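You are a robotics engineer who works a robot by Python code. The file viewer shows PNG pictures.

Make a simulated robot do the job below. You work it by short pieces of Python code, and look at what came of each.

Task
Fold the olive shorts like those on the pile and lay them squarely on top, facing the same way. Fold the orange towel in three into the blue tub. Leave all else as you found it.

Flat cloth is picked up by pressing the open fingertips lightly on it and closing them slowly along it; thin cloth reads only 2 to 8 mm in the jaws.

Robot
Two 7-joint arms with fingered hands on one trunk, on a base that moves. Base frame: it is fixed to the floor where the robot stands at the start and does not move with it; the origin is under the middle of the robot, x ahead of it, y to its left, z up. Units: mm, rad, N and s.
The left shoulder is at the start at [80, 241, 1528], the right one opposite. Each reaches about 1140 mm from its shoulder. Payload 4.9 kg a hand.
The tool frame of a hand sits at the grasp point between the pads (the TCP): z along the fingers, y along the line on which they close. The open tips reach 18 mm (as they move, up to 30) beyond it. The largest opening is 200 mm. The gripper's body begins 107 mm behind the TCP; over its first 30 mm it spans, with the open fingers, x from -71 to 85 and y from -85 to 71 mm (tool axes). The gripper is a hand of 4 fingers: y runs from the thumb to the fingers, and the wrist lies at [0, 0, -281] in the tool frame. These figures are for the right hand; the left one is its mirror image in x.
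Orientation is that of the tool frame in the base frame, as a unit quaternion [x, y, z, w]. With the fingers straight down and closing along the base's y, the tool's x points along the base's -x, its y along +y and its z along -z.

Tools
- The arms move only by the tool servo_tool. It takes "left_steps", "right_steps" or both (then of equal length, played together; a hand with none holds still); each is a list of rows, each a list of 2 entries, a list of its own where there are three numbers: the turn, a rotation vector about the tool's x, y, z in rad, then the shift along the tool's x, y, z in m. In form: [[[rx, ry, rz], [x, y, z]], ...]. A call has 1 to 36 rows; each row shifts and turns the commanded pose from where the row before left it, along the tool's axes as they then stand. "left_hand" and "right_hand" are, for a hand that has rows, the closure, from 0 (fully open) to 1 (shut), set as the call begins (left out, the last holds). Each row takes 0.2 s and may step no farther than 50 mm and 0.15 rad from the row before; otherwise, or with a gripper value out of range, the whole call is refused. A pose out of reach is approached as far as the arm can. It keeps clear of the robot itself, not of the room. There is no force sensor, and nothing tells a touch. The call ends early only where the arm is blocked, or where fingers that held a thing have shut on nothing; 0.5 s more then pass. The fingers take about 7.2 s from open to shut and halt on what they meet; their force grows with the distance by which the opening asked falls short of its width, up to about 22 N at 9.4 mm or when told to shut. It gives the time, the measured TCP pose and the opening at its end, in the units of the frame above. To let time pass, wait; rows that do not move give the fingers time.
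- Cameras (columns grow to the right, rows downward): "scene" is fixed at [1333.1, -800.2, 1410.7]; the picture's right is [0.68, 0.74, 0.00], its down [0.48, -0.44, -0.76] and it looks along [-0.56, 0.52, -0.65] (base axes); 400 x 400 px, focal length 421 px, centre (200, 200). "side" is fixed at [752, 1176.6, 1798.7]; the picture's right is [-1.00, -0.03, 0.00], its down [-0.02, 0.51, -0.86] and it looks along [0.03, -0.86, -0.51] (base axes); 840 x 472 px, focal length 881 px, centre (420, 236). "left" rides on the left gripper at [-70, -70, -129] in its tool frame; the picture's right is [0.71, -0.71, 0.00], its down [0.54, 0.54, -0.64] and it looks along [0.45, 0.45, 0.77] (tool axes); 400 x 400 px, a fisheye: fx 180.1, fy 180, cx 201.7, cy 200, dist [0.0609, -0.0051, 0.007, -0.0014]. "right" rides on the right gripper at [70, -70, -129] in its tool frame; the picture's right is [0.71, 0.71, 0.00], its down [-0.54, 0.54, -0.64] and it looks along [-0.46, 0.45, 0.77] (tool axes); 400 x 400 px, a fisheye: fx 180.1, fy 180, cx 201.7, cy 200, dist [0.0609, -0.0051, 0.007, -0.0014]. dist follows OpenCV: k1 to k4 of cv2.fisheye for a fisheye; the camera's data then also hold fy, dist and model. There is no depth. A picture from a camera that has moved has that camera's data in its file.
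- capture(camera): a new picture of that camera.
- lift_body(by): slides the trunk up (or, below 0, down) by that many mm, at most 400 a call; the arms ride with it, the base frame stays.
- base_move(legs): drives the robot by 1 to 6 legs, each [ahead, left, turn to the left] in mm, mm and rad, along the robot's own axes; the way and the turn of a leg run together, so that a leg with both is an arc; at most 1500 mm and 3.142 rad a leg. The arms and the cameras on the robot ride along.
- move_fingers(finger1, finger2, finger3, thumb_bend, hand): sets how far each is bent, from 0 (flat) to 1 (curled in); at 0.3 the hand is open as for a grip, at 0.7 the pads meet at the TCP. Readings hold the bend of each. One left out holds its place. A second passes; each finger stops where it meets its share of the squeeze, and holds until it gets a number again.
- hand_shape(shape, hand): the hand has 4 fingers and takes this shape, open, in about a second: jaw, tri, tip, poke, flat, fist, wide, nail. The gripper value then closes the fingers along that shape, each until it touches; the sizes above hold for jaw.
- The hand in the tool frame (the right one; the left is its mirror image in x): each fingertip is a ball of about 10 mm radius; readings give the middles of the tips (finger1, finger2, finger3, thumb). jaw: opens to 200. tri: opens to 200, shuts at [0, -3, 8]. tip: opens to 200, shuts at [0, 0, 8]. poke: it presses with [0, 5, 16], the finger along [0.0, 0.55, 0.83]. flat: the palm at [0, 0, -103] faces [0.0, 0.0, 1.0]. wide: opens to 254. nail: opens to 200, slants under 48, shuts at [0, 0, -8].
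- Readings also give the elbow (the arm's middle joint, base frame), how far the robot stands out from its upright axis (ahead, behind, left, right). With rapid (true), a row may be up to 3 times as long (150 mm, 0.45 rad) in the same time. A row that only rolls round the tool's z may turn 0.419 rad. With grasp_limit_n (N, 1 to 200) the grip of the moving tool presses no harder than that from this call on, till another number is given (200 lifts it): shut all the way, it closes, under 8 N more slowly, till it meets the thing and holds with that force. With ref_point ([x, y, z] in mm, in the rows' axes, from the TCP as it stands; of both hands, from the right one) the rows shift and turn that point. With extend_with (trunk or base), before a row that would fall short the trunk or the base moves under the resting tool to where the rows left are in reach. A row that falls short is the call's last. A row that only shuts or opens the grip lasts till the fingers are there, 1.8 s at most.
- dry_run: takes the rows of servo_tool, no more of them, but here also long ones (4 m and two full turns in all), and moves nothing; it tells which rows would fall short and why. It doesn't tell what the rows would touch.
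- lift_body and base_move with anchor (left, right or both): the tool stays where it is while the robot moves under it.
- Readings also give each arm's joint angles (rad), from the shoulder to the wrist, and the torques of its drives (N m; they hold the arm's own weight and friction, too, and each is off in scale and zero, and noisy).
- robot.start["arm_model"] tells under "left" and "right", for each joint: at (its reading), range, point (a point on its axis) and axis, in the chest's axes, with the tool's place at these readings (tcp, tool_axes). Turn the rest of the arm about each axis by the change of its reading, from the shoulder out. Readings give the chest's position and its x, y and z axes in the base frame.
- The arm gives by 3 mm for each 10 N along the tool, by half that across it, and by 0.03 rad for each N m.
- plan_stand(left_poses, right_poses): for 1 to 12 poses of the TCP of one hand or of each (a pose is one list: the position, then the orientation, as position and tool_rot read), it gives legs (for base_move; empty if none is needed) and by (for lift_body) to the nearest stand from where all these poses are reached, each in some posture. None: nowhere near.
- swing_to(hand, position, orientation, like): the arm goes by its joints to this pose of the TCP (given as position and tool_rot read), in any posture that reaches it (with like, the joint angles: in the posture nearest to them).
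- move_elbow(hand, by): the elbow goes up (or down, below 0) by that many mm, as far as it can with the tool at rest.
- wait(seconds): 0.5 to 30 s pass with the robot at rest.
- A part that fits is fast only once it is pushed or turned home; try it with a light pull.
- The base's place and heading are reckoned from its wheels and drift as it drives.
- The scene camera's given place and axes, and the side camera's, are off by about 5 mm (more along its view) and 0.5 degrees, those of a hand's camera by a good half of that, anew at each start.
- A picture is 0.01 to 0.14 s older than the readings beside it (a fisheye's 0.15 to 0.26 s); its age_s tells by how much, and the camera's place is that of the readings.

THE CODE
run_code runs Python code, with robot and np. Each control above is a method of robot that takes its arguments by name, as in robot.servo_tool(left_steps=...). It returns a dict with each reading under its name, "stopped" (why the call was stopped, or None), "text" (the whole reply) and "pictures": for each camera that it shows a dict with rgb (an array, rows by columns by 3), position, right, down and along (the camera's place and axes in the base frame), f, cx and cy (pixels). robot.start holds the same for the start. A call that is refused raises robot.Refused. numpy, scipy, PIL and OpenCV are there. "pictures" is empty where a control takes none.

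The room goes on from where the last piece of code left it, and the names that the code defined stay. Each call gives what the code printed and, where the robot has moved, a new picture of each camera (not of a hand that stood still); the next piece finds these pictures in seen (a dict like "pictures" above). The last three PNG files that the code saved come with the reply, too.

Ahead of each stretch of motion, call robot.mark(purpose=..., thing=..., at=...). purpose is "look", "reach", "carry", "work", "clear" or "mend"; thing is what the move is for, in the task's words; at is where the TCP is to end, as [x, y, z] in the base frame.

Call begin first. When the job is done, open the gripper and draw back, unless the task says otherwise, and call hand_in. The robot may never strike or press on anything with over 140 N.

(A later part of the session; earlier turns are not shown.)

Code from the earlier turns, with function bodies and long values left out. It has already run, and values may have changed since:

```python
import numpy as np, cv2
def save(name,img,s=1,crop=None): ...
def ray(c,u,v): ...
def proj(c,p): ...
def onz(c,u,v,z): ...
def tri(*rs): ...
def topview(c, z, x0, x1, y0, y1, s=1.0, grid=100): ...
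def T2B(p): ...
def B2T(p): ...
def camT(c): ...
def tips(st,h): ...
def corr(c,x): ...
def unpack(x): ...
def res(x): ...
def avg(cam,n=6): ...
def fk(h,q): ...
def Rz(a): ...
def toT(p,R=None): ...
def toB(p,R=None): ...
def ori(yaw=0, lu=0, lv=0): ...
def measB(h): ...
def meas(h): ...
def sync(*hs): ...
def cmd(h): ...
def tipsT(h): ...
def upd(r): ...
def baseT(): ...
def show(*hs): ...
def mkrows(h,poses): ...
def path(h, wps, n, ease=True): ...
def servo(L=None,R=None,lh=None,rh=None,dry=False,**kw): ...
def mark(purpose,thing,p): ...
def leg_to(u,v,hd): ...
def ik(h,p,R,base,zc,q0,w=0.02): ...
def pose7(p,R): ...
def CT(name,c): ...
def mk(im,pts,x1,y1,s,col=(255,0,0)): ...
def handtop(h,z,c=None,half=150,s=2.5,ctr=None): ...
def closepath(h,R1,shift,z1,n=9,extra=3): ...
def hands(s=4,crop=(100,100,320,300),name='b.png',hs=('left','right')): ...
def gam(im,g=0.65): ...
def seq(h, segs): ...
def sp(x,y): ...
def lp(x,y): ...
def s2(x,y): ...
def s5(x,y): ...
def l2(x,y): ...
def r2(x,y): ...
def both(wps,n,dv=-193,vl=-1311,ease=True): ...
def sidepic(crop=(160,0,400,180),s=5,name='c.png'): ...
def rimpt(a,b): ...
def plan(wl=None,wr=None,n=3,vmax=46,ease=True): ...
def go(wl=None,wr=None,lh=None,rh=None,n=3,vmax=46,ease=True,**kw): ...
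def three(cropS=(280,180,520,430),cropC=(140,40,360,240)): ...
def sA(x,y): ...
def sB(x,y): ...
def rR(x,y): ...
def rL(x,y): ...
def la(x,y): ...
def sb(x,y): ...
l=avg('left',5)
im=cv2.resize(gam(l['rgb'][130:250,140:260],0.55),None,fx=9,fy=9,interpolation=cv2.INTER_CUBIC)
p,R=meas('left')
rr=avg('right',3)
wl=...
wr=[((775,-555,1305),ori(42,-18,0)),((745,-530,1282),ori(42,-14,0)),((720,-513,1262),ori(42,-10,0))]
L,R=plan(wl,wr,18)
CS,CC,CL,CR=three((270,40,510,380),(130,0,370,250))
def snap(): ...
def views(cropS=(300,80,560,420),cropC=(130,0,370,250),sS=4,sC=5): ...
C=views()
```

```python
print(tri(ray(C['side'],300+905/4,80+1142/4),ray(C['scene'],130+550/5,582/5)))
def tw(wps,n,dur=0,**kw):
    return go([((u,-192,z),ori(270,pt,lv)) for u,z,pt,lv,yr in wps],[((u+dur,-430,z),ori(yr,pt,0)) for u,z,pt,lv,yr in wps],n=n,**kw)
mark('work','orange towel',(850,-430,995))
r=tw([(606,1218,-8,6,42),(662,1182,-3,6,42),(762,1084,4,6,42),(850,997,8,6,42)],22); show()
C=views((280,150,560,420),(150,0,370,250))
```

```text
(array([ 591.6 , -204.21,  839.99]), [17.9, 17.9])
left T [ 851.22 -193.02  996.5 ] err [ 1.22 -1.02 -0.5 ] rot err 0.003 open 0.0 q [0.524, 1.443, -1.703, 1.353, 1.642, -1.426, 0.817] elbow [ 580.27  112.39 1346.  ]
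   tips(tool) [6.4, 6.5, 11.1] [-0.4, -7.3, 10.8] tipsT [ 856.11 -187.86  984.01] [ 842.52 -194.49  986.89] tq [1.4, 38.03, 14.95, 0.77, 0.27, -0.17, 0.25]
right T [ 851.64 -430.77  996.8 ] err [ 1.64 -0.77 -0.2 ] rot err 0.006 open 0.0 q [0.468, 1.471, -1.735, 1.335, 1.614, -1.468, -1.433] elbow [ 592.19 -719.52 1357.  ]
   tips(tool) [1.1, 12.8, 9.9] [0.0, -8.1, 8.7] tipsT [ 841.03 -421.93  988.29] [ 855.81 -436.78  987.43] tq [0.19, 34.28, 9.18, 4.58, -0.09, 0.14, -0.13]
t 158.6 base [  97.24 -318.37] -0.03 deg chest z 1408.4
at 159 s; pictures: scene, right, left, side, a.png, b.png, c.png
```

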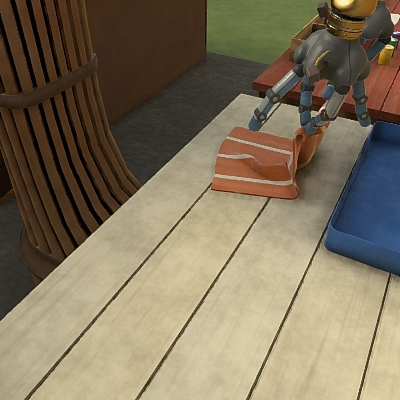

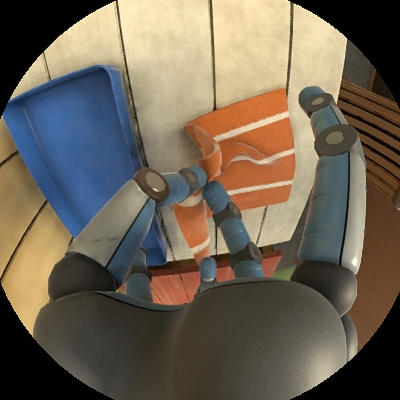

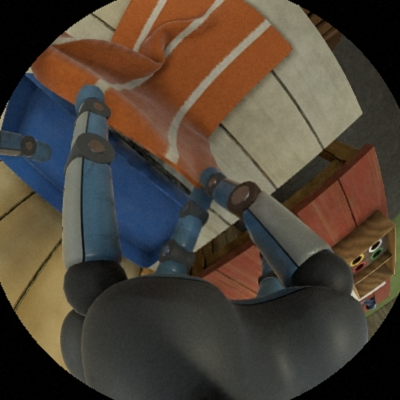

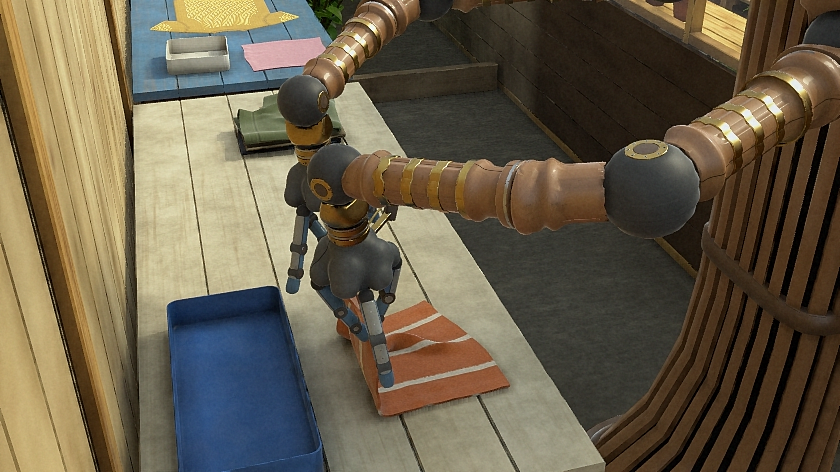

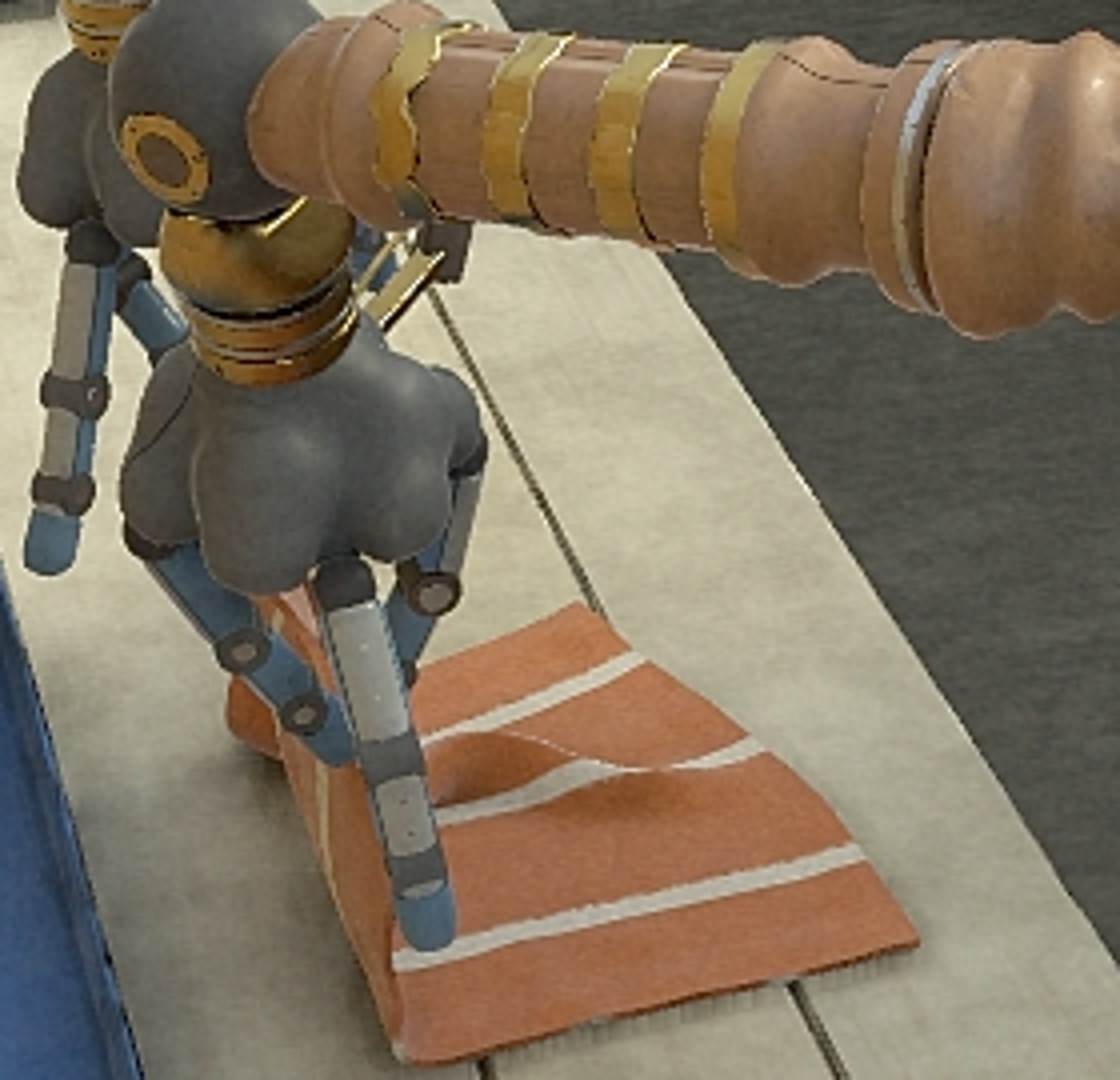

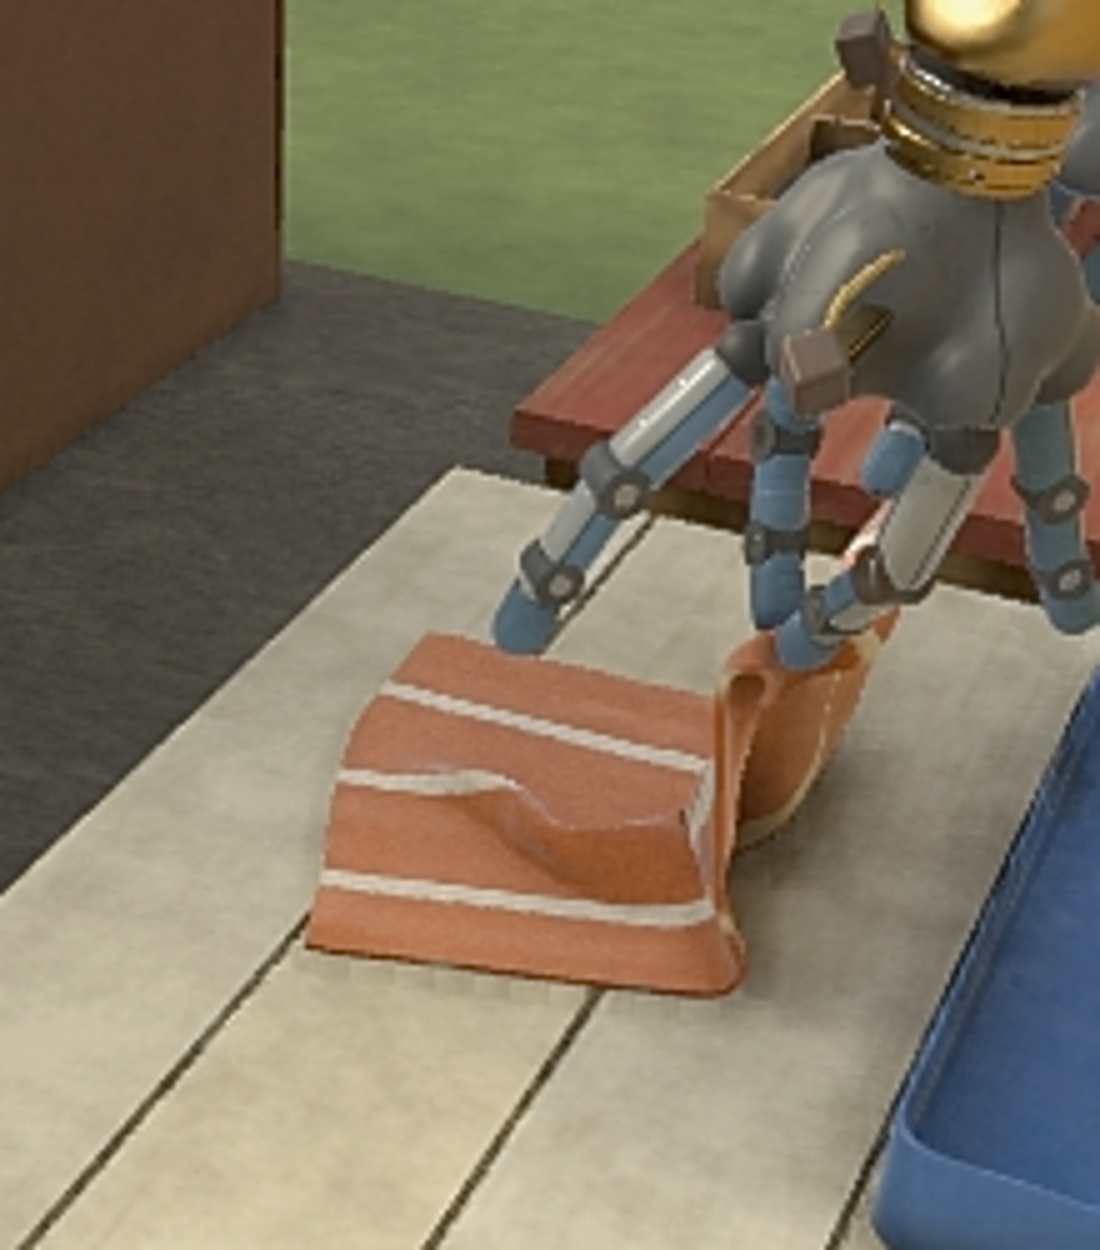

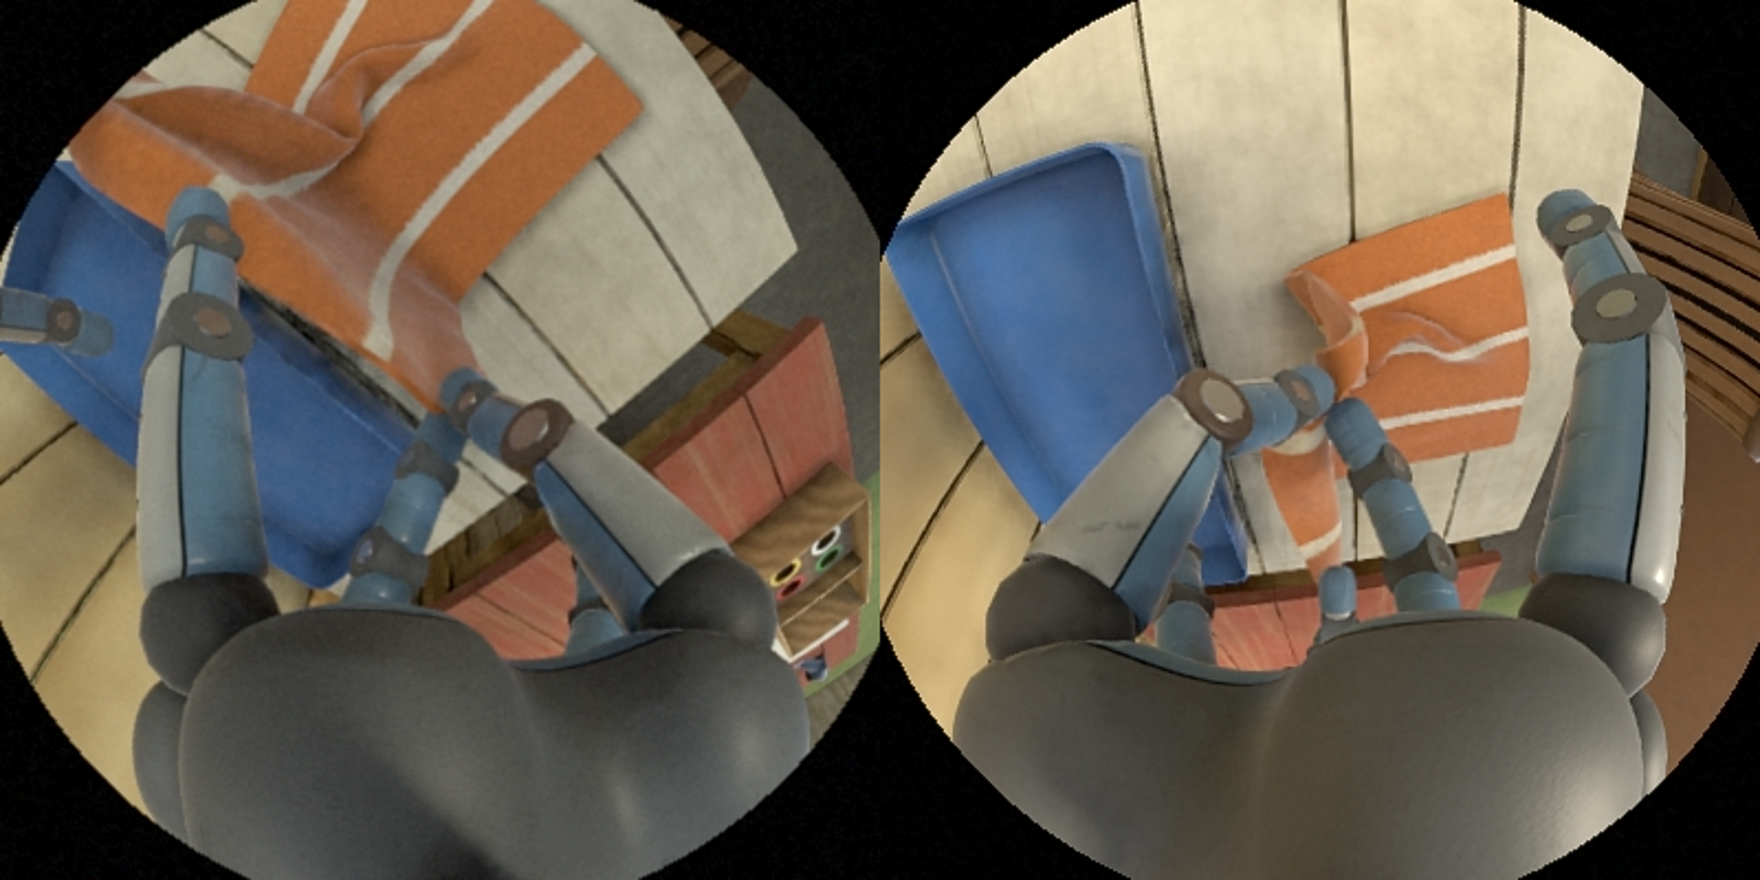

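```python
c,C=snap()
def tops(C,names,z=804,box=(520,960,-560,-80),s=1.25,name='a.png',pts=()):
    save(name,np.hstack([mk(gam(topview(C[n],z,*box,s,50),0.8),pts,box[1],box[3],s) for n in names]))
tops(C,('scene','left','right'),pts=[tipsT('left')[1],tipsT('right')[1]])
tops(C,('side',),s=2,name='b.png')
```

```text
at 159 s; pictures: a.png, b.png
```

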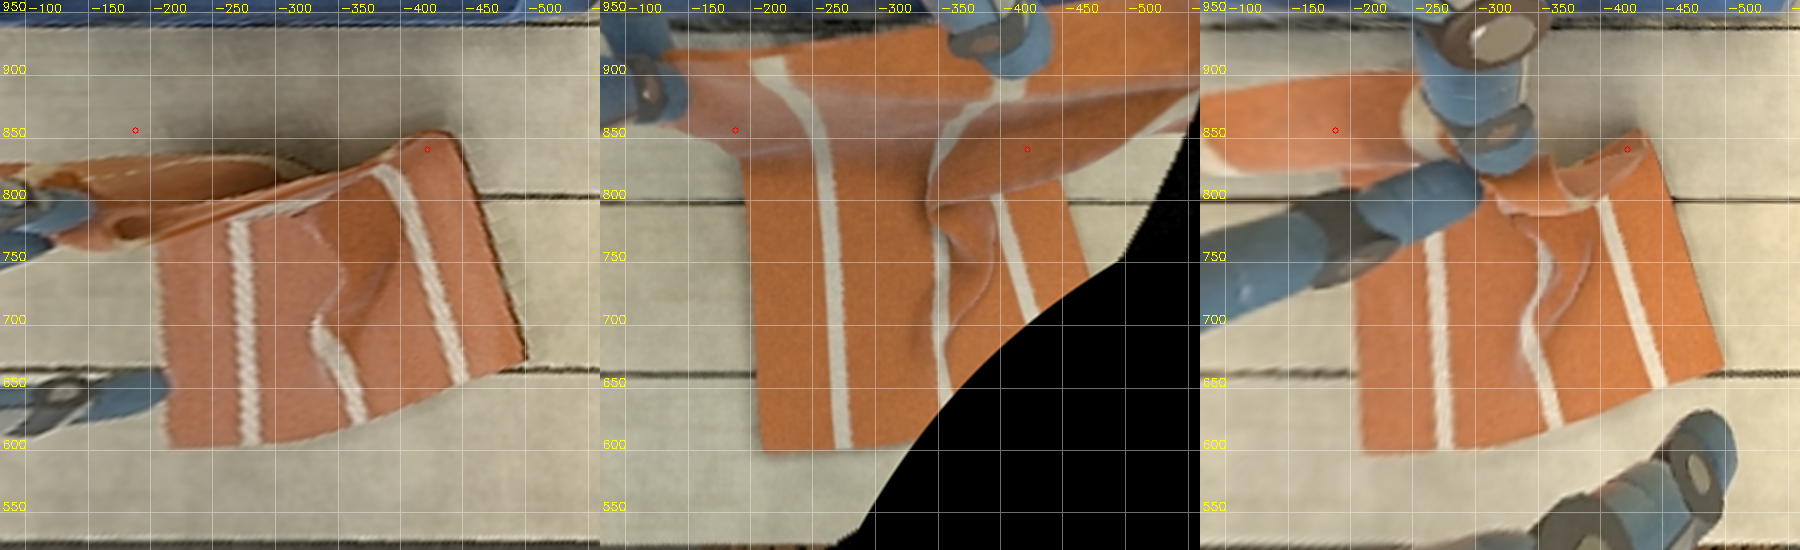

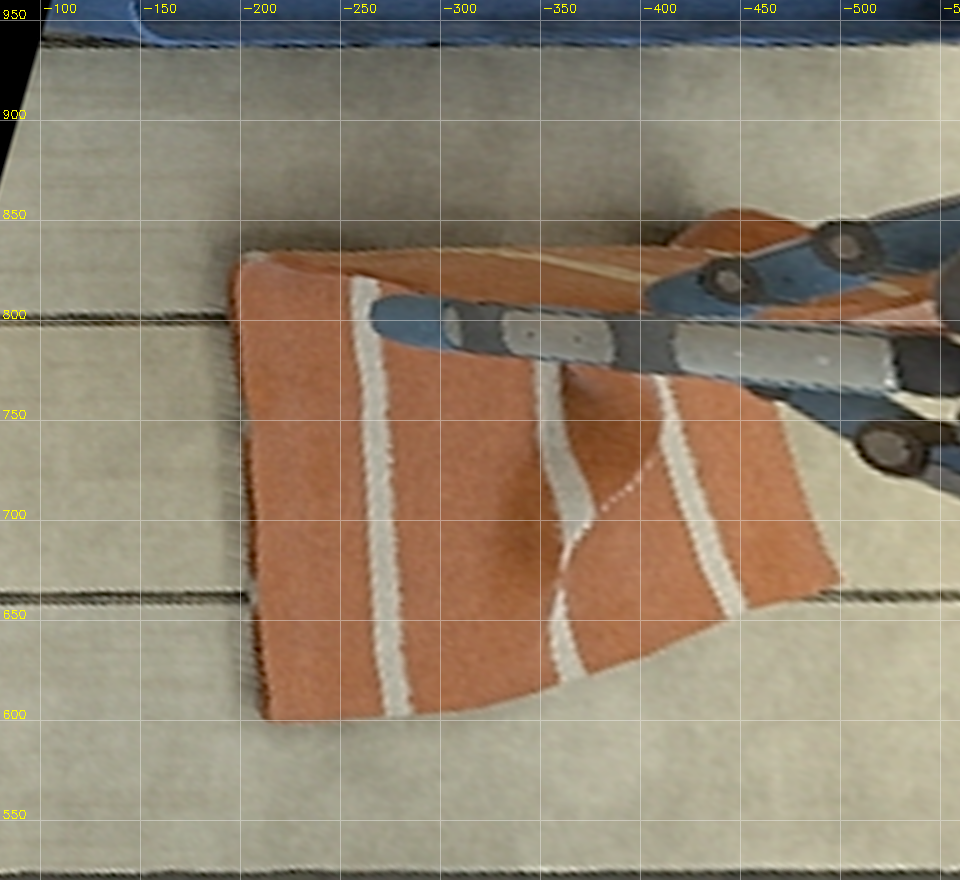

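```python
def tw2(wps,n,**kw):
    # (u,z,pitch,du_right,dz_right,yaw_right)
    return go([((u,-192,z),ori(270,pt,6)) for u,z,pt,du,dz,yr in wps],[((u+du,-429,z+dz),ori(yr,pt,0)) for u,z,pt,du,dz,yr in wps],n=n,**kw)
mark('mend','orange towel',(488,-429,990))
r=tw2([(740,1120,6,0,-12,42),(620,1240,6,0,-30,42),(520,1252,9,0,-33,42),(488,1190,10,0,-33,42),(488,1025,10,0,-33,42)],30); show()
C=views((380,130,680,470),(90,0,330,280))
```

```text
left T [ 488.7  -193.34 1025.  ] err [ 0.7  -1.34  0.  ] rot err 0.004 open 0.0 q [0.873, 1.517, -1.854, 2.423, 1.494, -1.326, 1.543] elbow [ 492.54  242.16 1371.  ]
   tips(tool) [6.4, 6.5, 11.1] [-0.4, -7.3, 10.8] tipsT [ 493.12 -188.14 1012.36] [ 479.65 -194.79 1015.72] tq [1.14, 25.38, 11.87, 2.79, 0.26, 0.13, 0.22]
right T [ 489.44 -429.42  992.3 ] err [ 1.44 -0.42  0.3 ] rot err 0.002 open 0.0 q [0.766, 1.494, -1.92, 2.372, 1.435, -1.374, -0.686] elbow [ 525.73 -835.83 1359.  ]
   tips(tool) [1.1, 12.8, 9.9] [0.0, -8.1, 8.7] tipsT [ 478.48 -420.64  984.19] [ 493.27 -435.42  982.78] tq [1.53, 22.29, 7.25, 8.72, 0.03, 0.14, -0.06]
t 165.2 base [  97.24 -318.37] -0.03 deg chest z 1406.8
at 167 s; pictures: scene, right, left, side, a.png, b.png, c.png
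```

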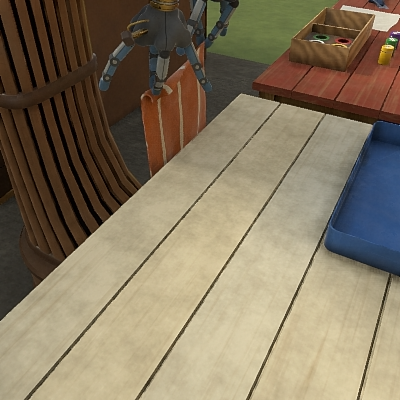

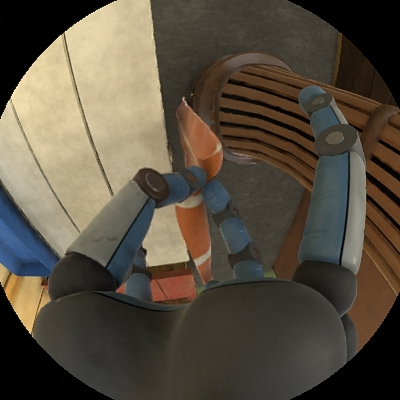

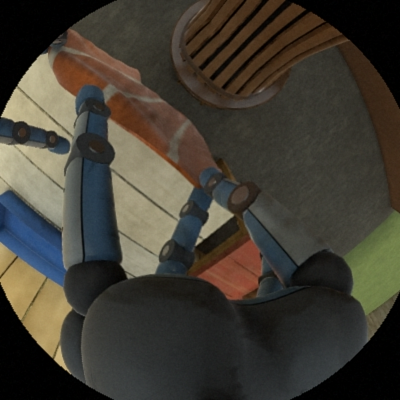

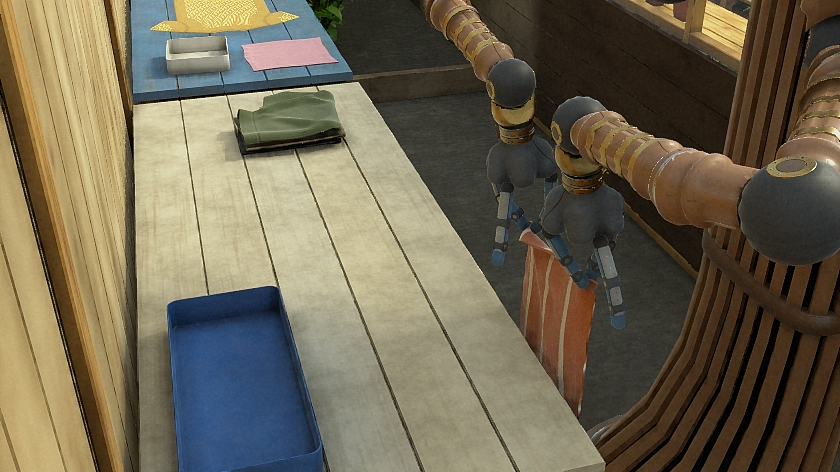

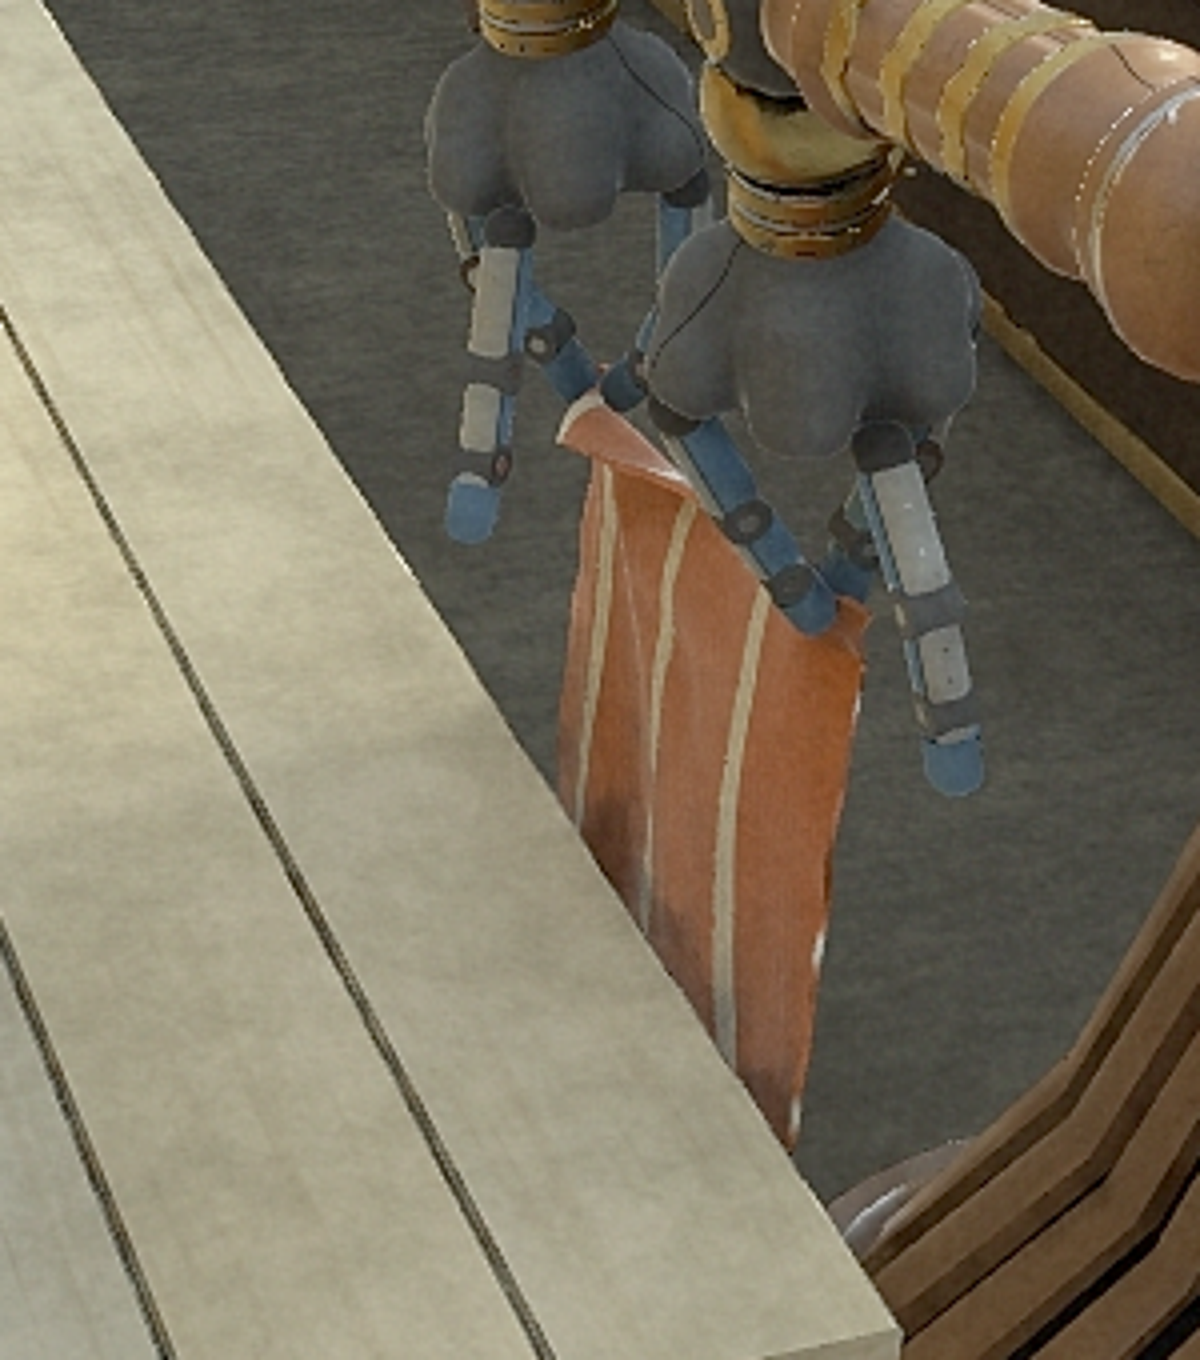

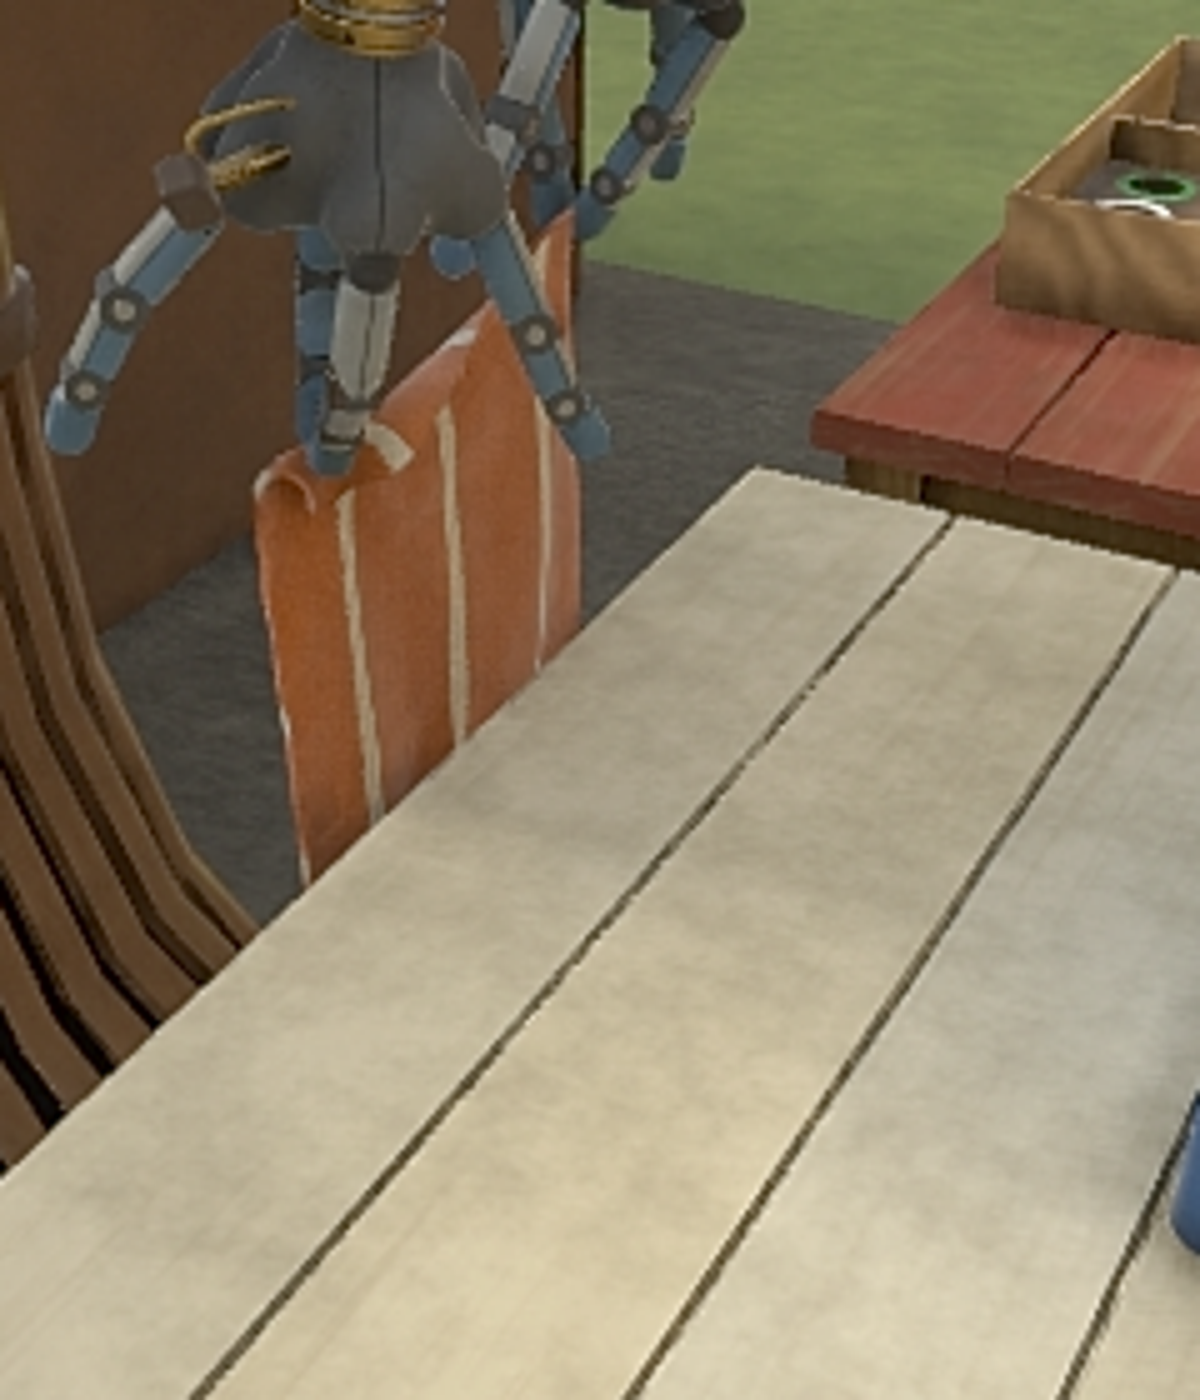

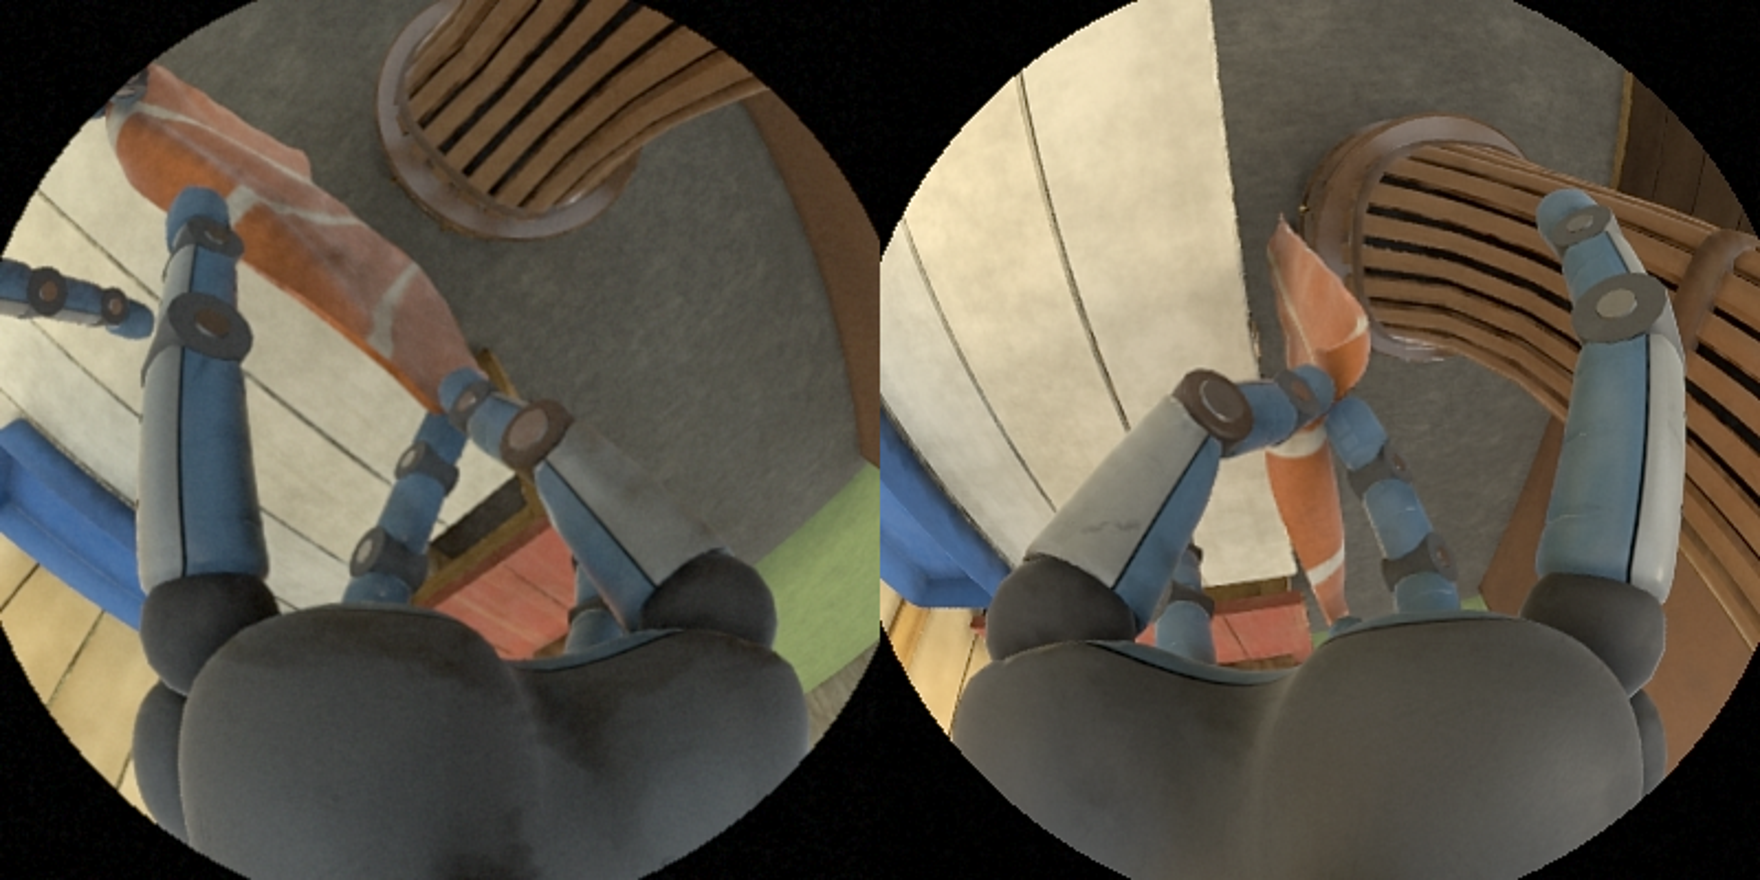

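```python
mark('work','orange towel',(875,-429,955))
r=tw2([(590,985,8,-14,-29,42),(700,955,4,-24,-22,42),(800,955,0,-25,-21,42),(893,978,0,-20,-26,42)],22); show()
C=views((280,150,600,470),(150,0,370,250))
tops(C,('scene','left','right'),pts=[tipsT('left')[1],tipsT('right')[1]],box=(480,960,-560,-80),name='c.png')
```

```text
left T [ 894.01 -192.8   978.8 ] err [ 1.01 -0.8   0.8 ] rot err 0.003 open 0.0 q [0.506, 1.443, -1.738, 1.316, 1.559, -1.3, 0.81] elbow [ 582.26  105.46 1345.  ]
   tips(tool) [6.4, 6.5, 11.1] [-0.4, -7.3, 10.8] tipsT [ 900.47 -187.59  967.07] [ 886.67 -194.32  968.12] tq [1.29, 38.98, 14.75, 0.31, -0.11, 0.11, 0.28]
right T [ 874.26 -429.27  952.4 ] err [ 1.26 -0.27  0.4 ] rot err 0.002 open 0.0 q [0.471, 1.449, -1.806, 1.36, 1.492, -1.311, -1.389] elbow [ 590.94 -720.17 1345.  ]
   tips(tool) [1.1, 12.8, 9.9] [0.0, -8.1, 8.7] tipsT [ 864.89 -420.5   942.49] [ 879.7  -435.28  943.71] tq [0.57, 34.31, 8.54, 4.31, -0.3, 0.32, -0.13]
t 172.1 base [  97.24 -318.37] -0.03 deg chest z 1408.6
at 173 s; pictures: scene, right, left, side, a.png, b.png, c.png
```

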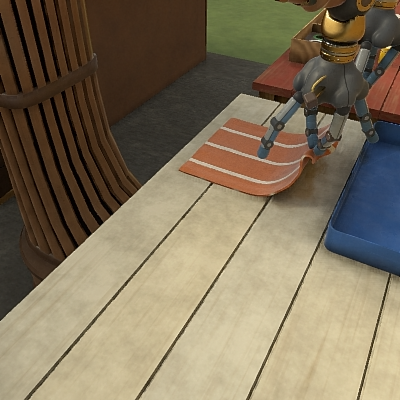

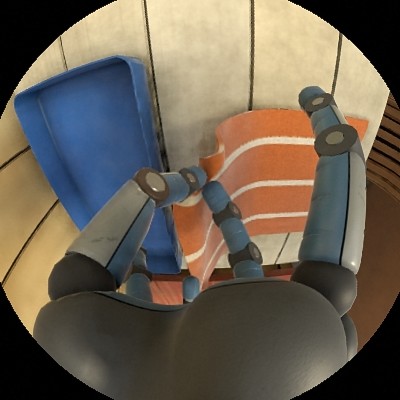

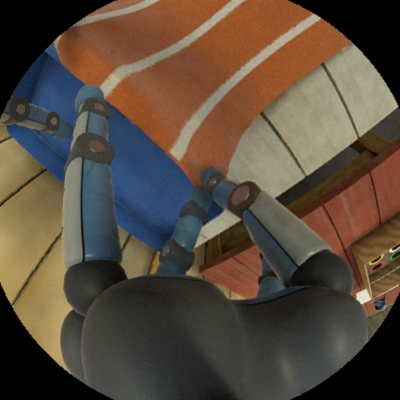

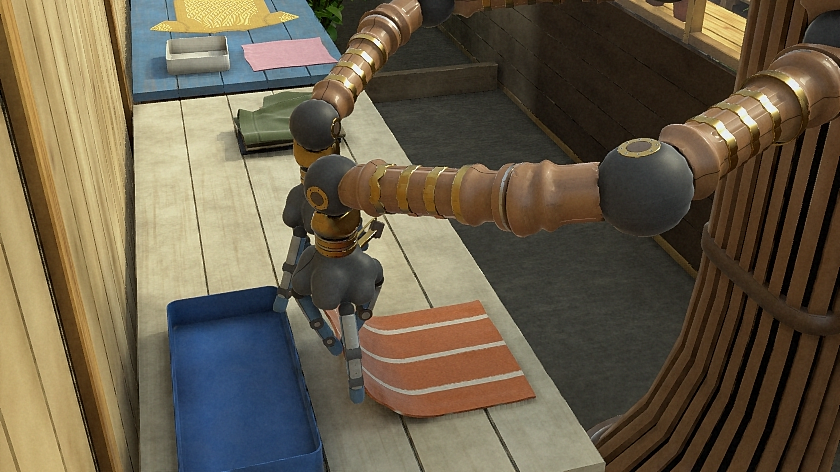

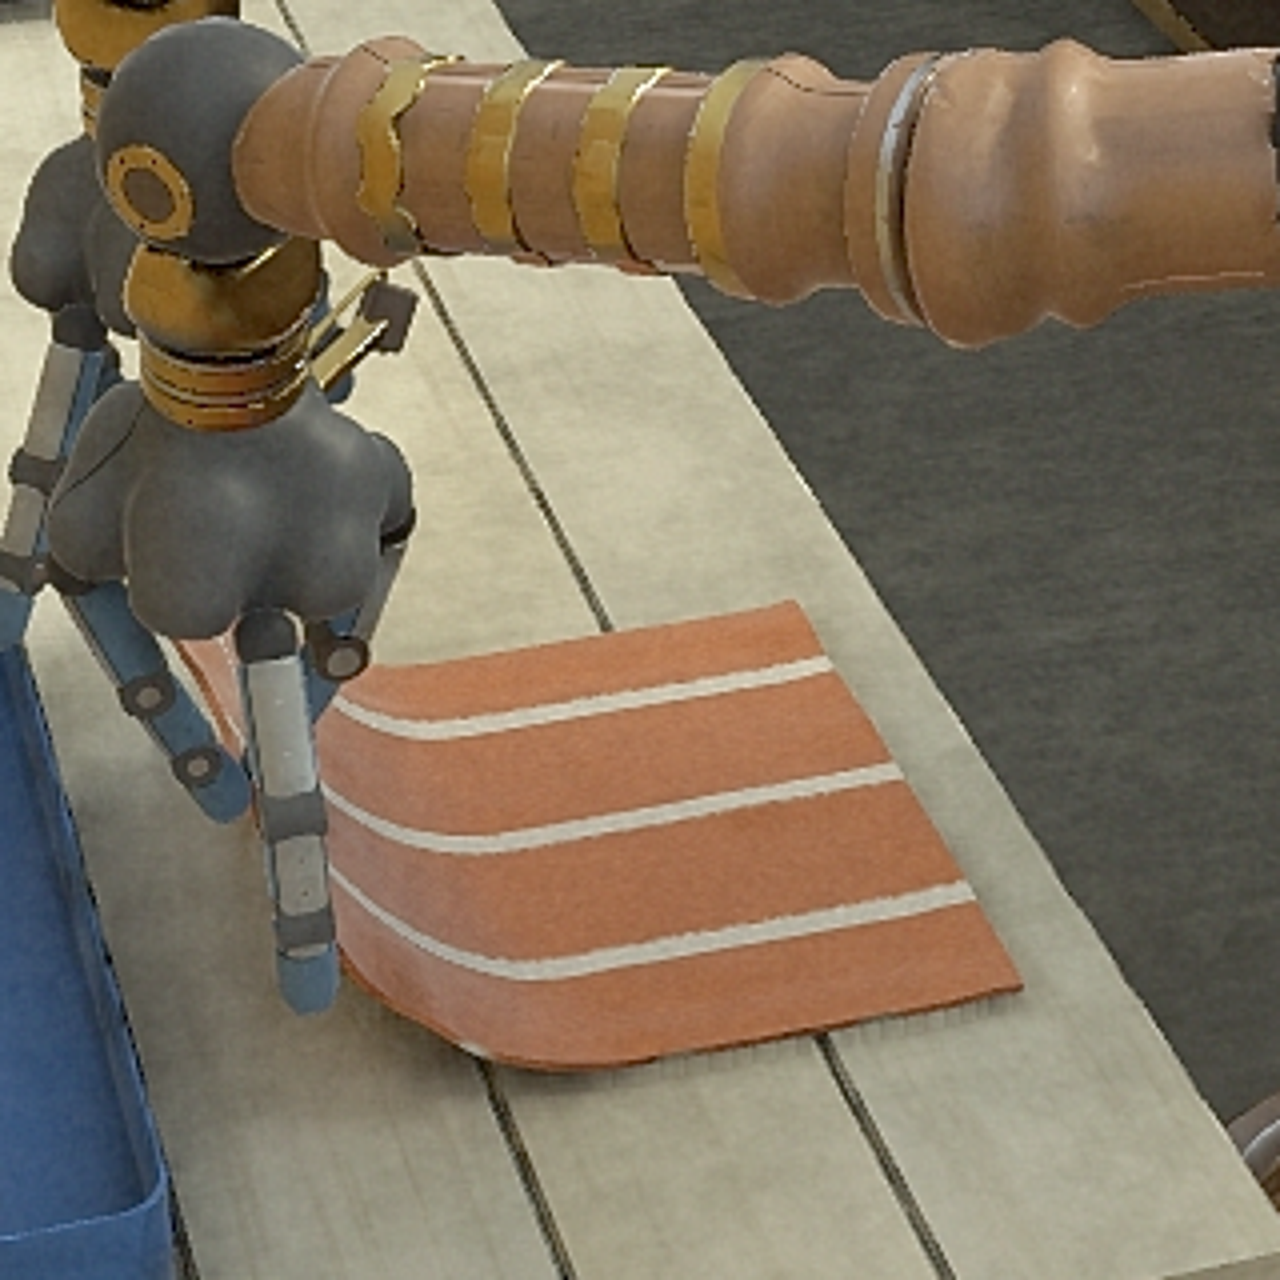

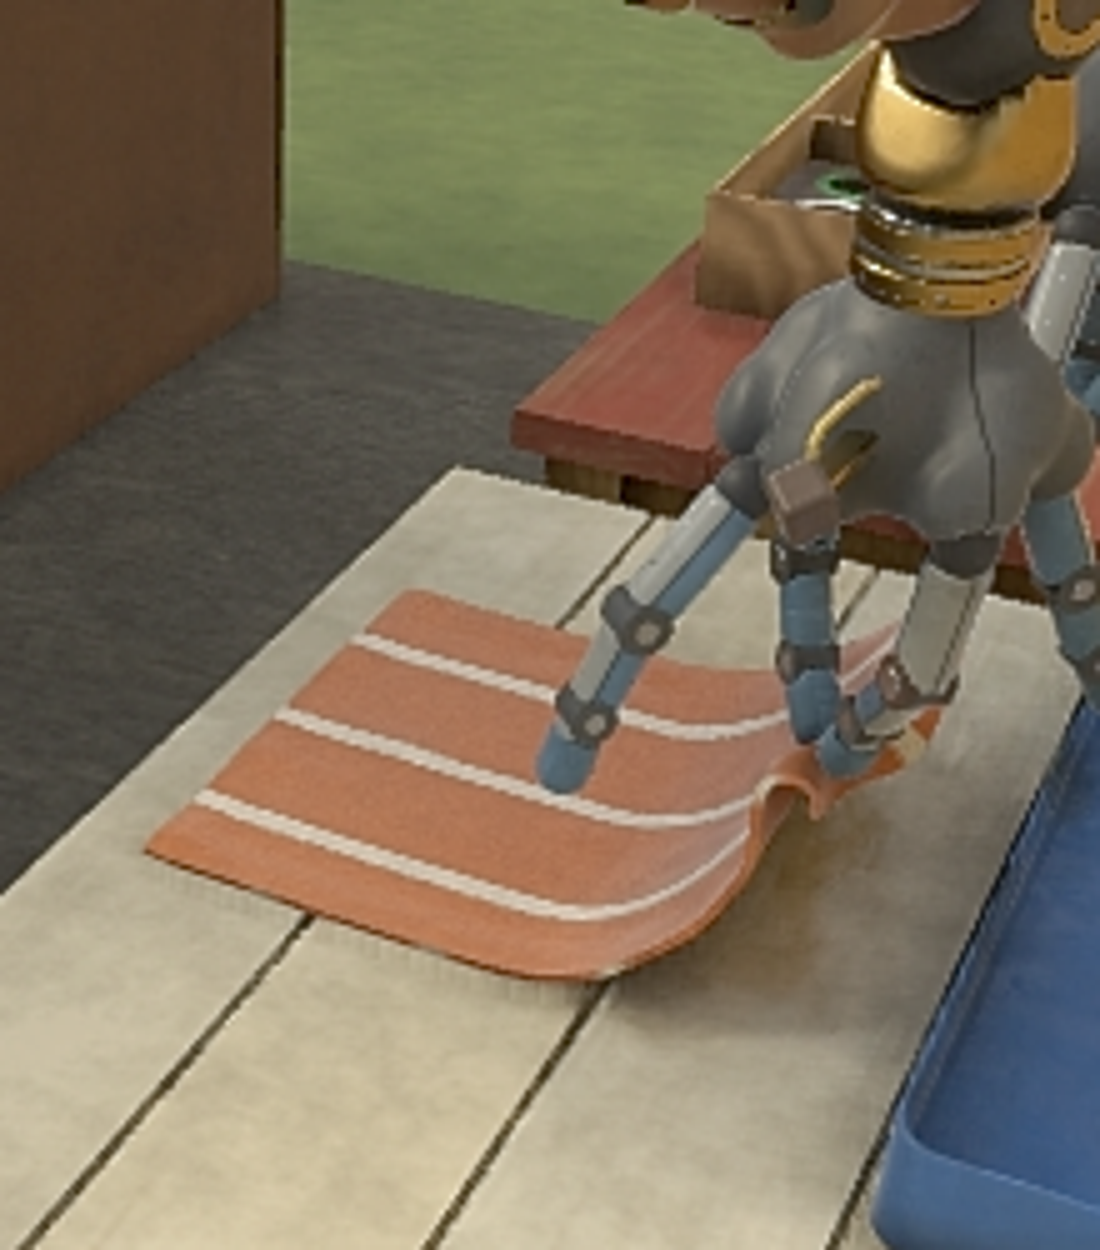

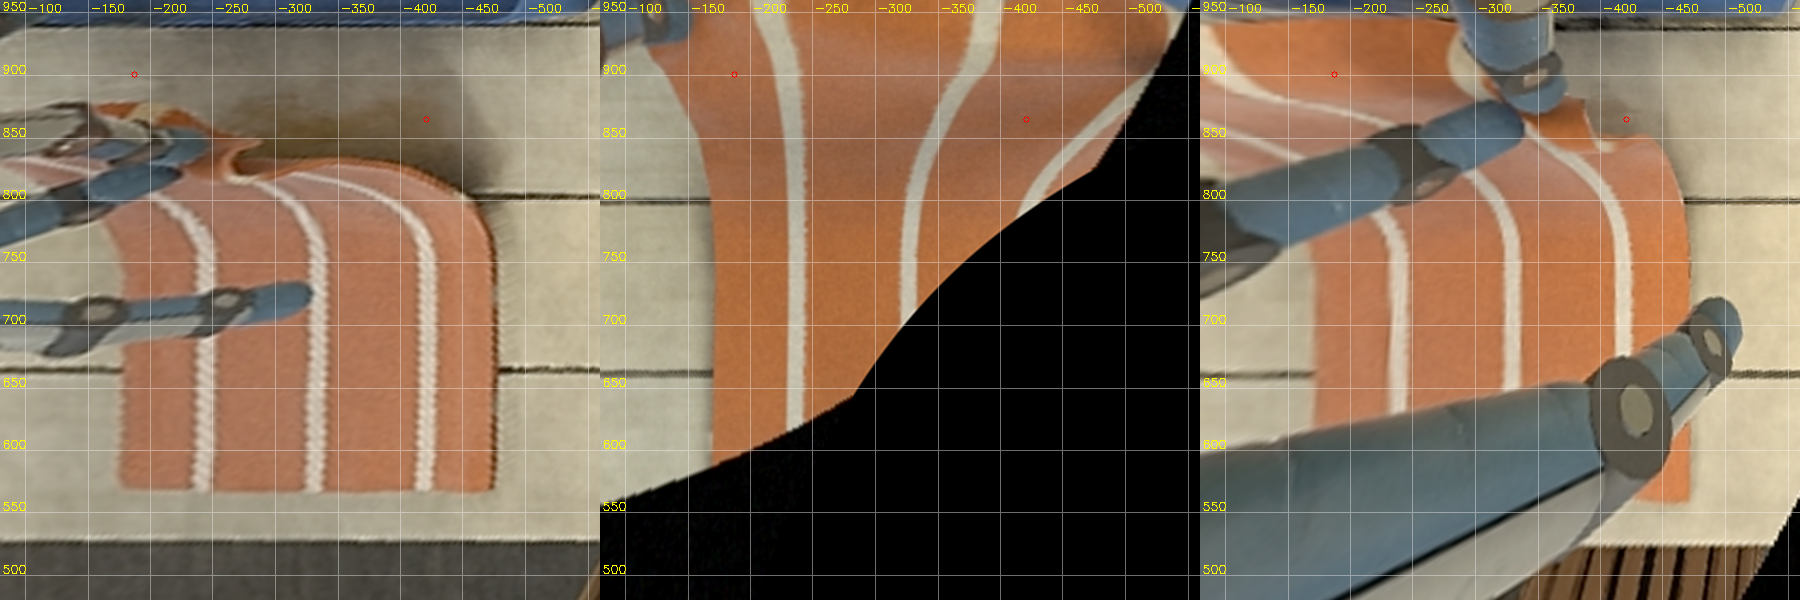

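```python
show('left','right')
C=views()
```

```text
left T [ 894.01 -192.8   978.8 ] err [ 1.01 -0.8   0.8 ] rot err 0.003 open 0.0 q [0.506, 1.443, -1.738, 1.316, 1.559, -1.3, 0.81] elbow [ 582.26  105.46 1345.  ]
   tips(tool) [6.4, 6.5, 11.1] [-0.4, -7.3, 10.8] tipsT [ 900.47 -187.59  967.07] [ 886.67 -194.32  968.12] tq [1.29, 38.98, 14.75, 0.31, -0.11, 0.11, 0.28]
right T [ 874.26 -429.27  952.4 ] err [ 1.26 -0.27  0.4 ] rot err 0.002 open 0.0 q [0.471, 1.449, -1.806, 1.36, 1.492, -1.311, -1.389] elbow [ 590.94 -720.17 1345.  ]
   tips(tool) [1.1, 12.8, 9.9] [0.0, -8.1, 8.7] tipsT [ 864.89 -420.5   942.49] [ 879.7  -435.28  943.71] tq [0.57, 34.31, 8.54, 4.31, -0.3, 0.32, -0.13]
t 172.1 base [  97.24 -318.37] -0.03 deg chest z 1408.6
at 173 s; pictures: a.png, b.png, c.png
```

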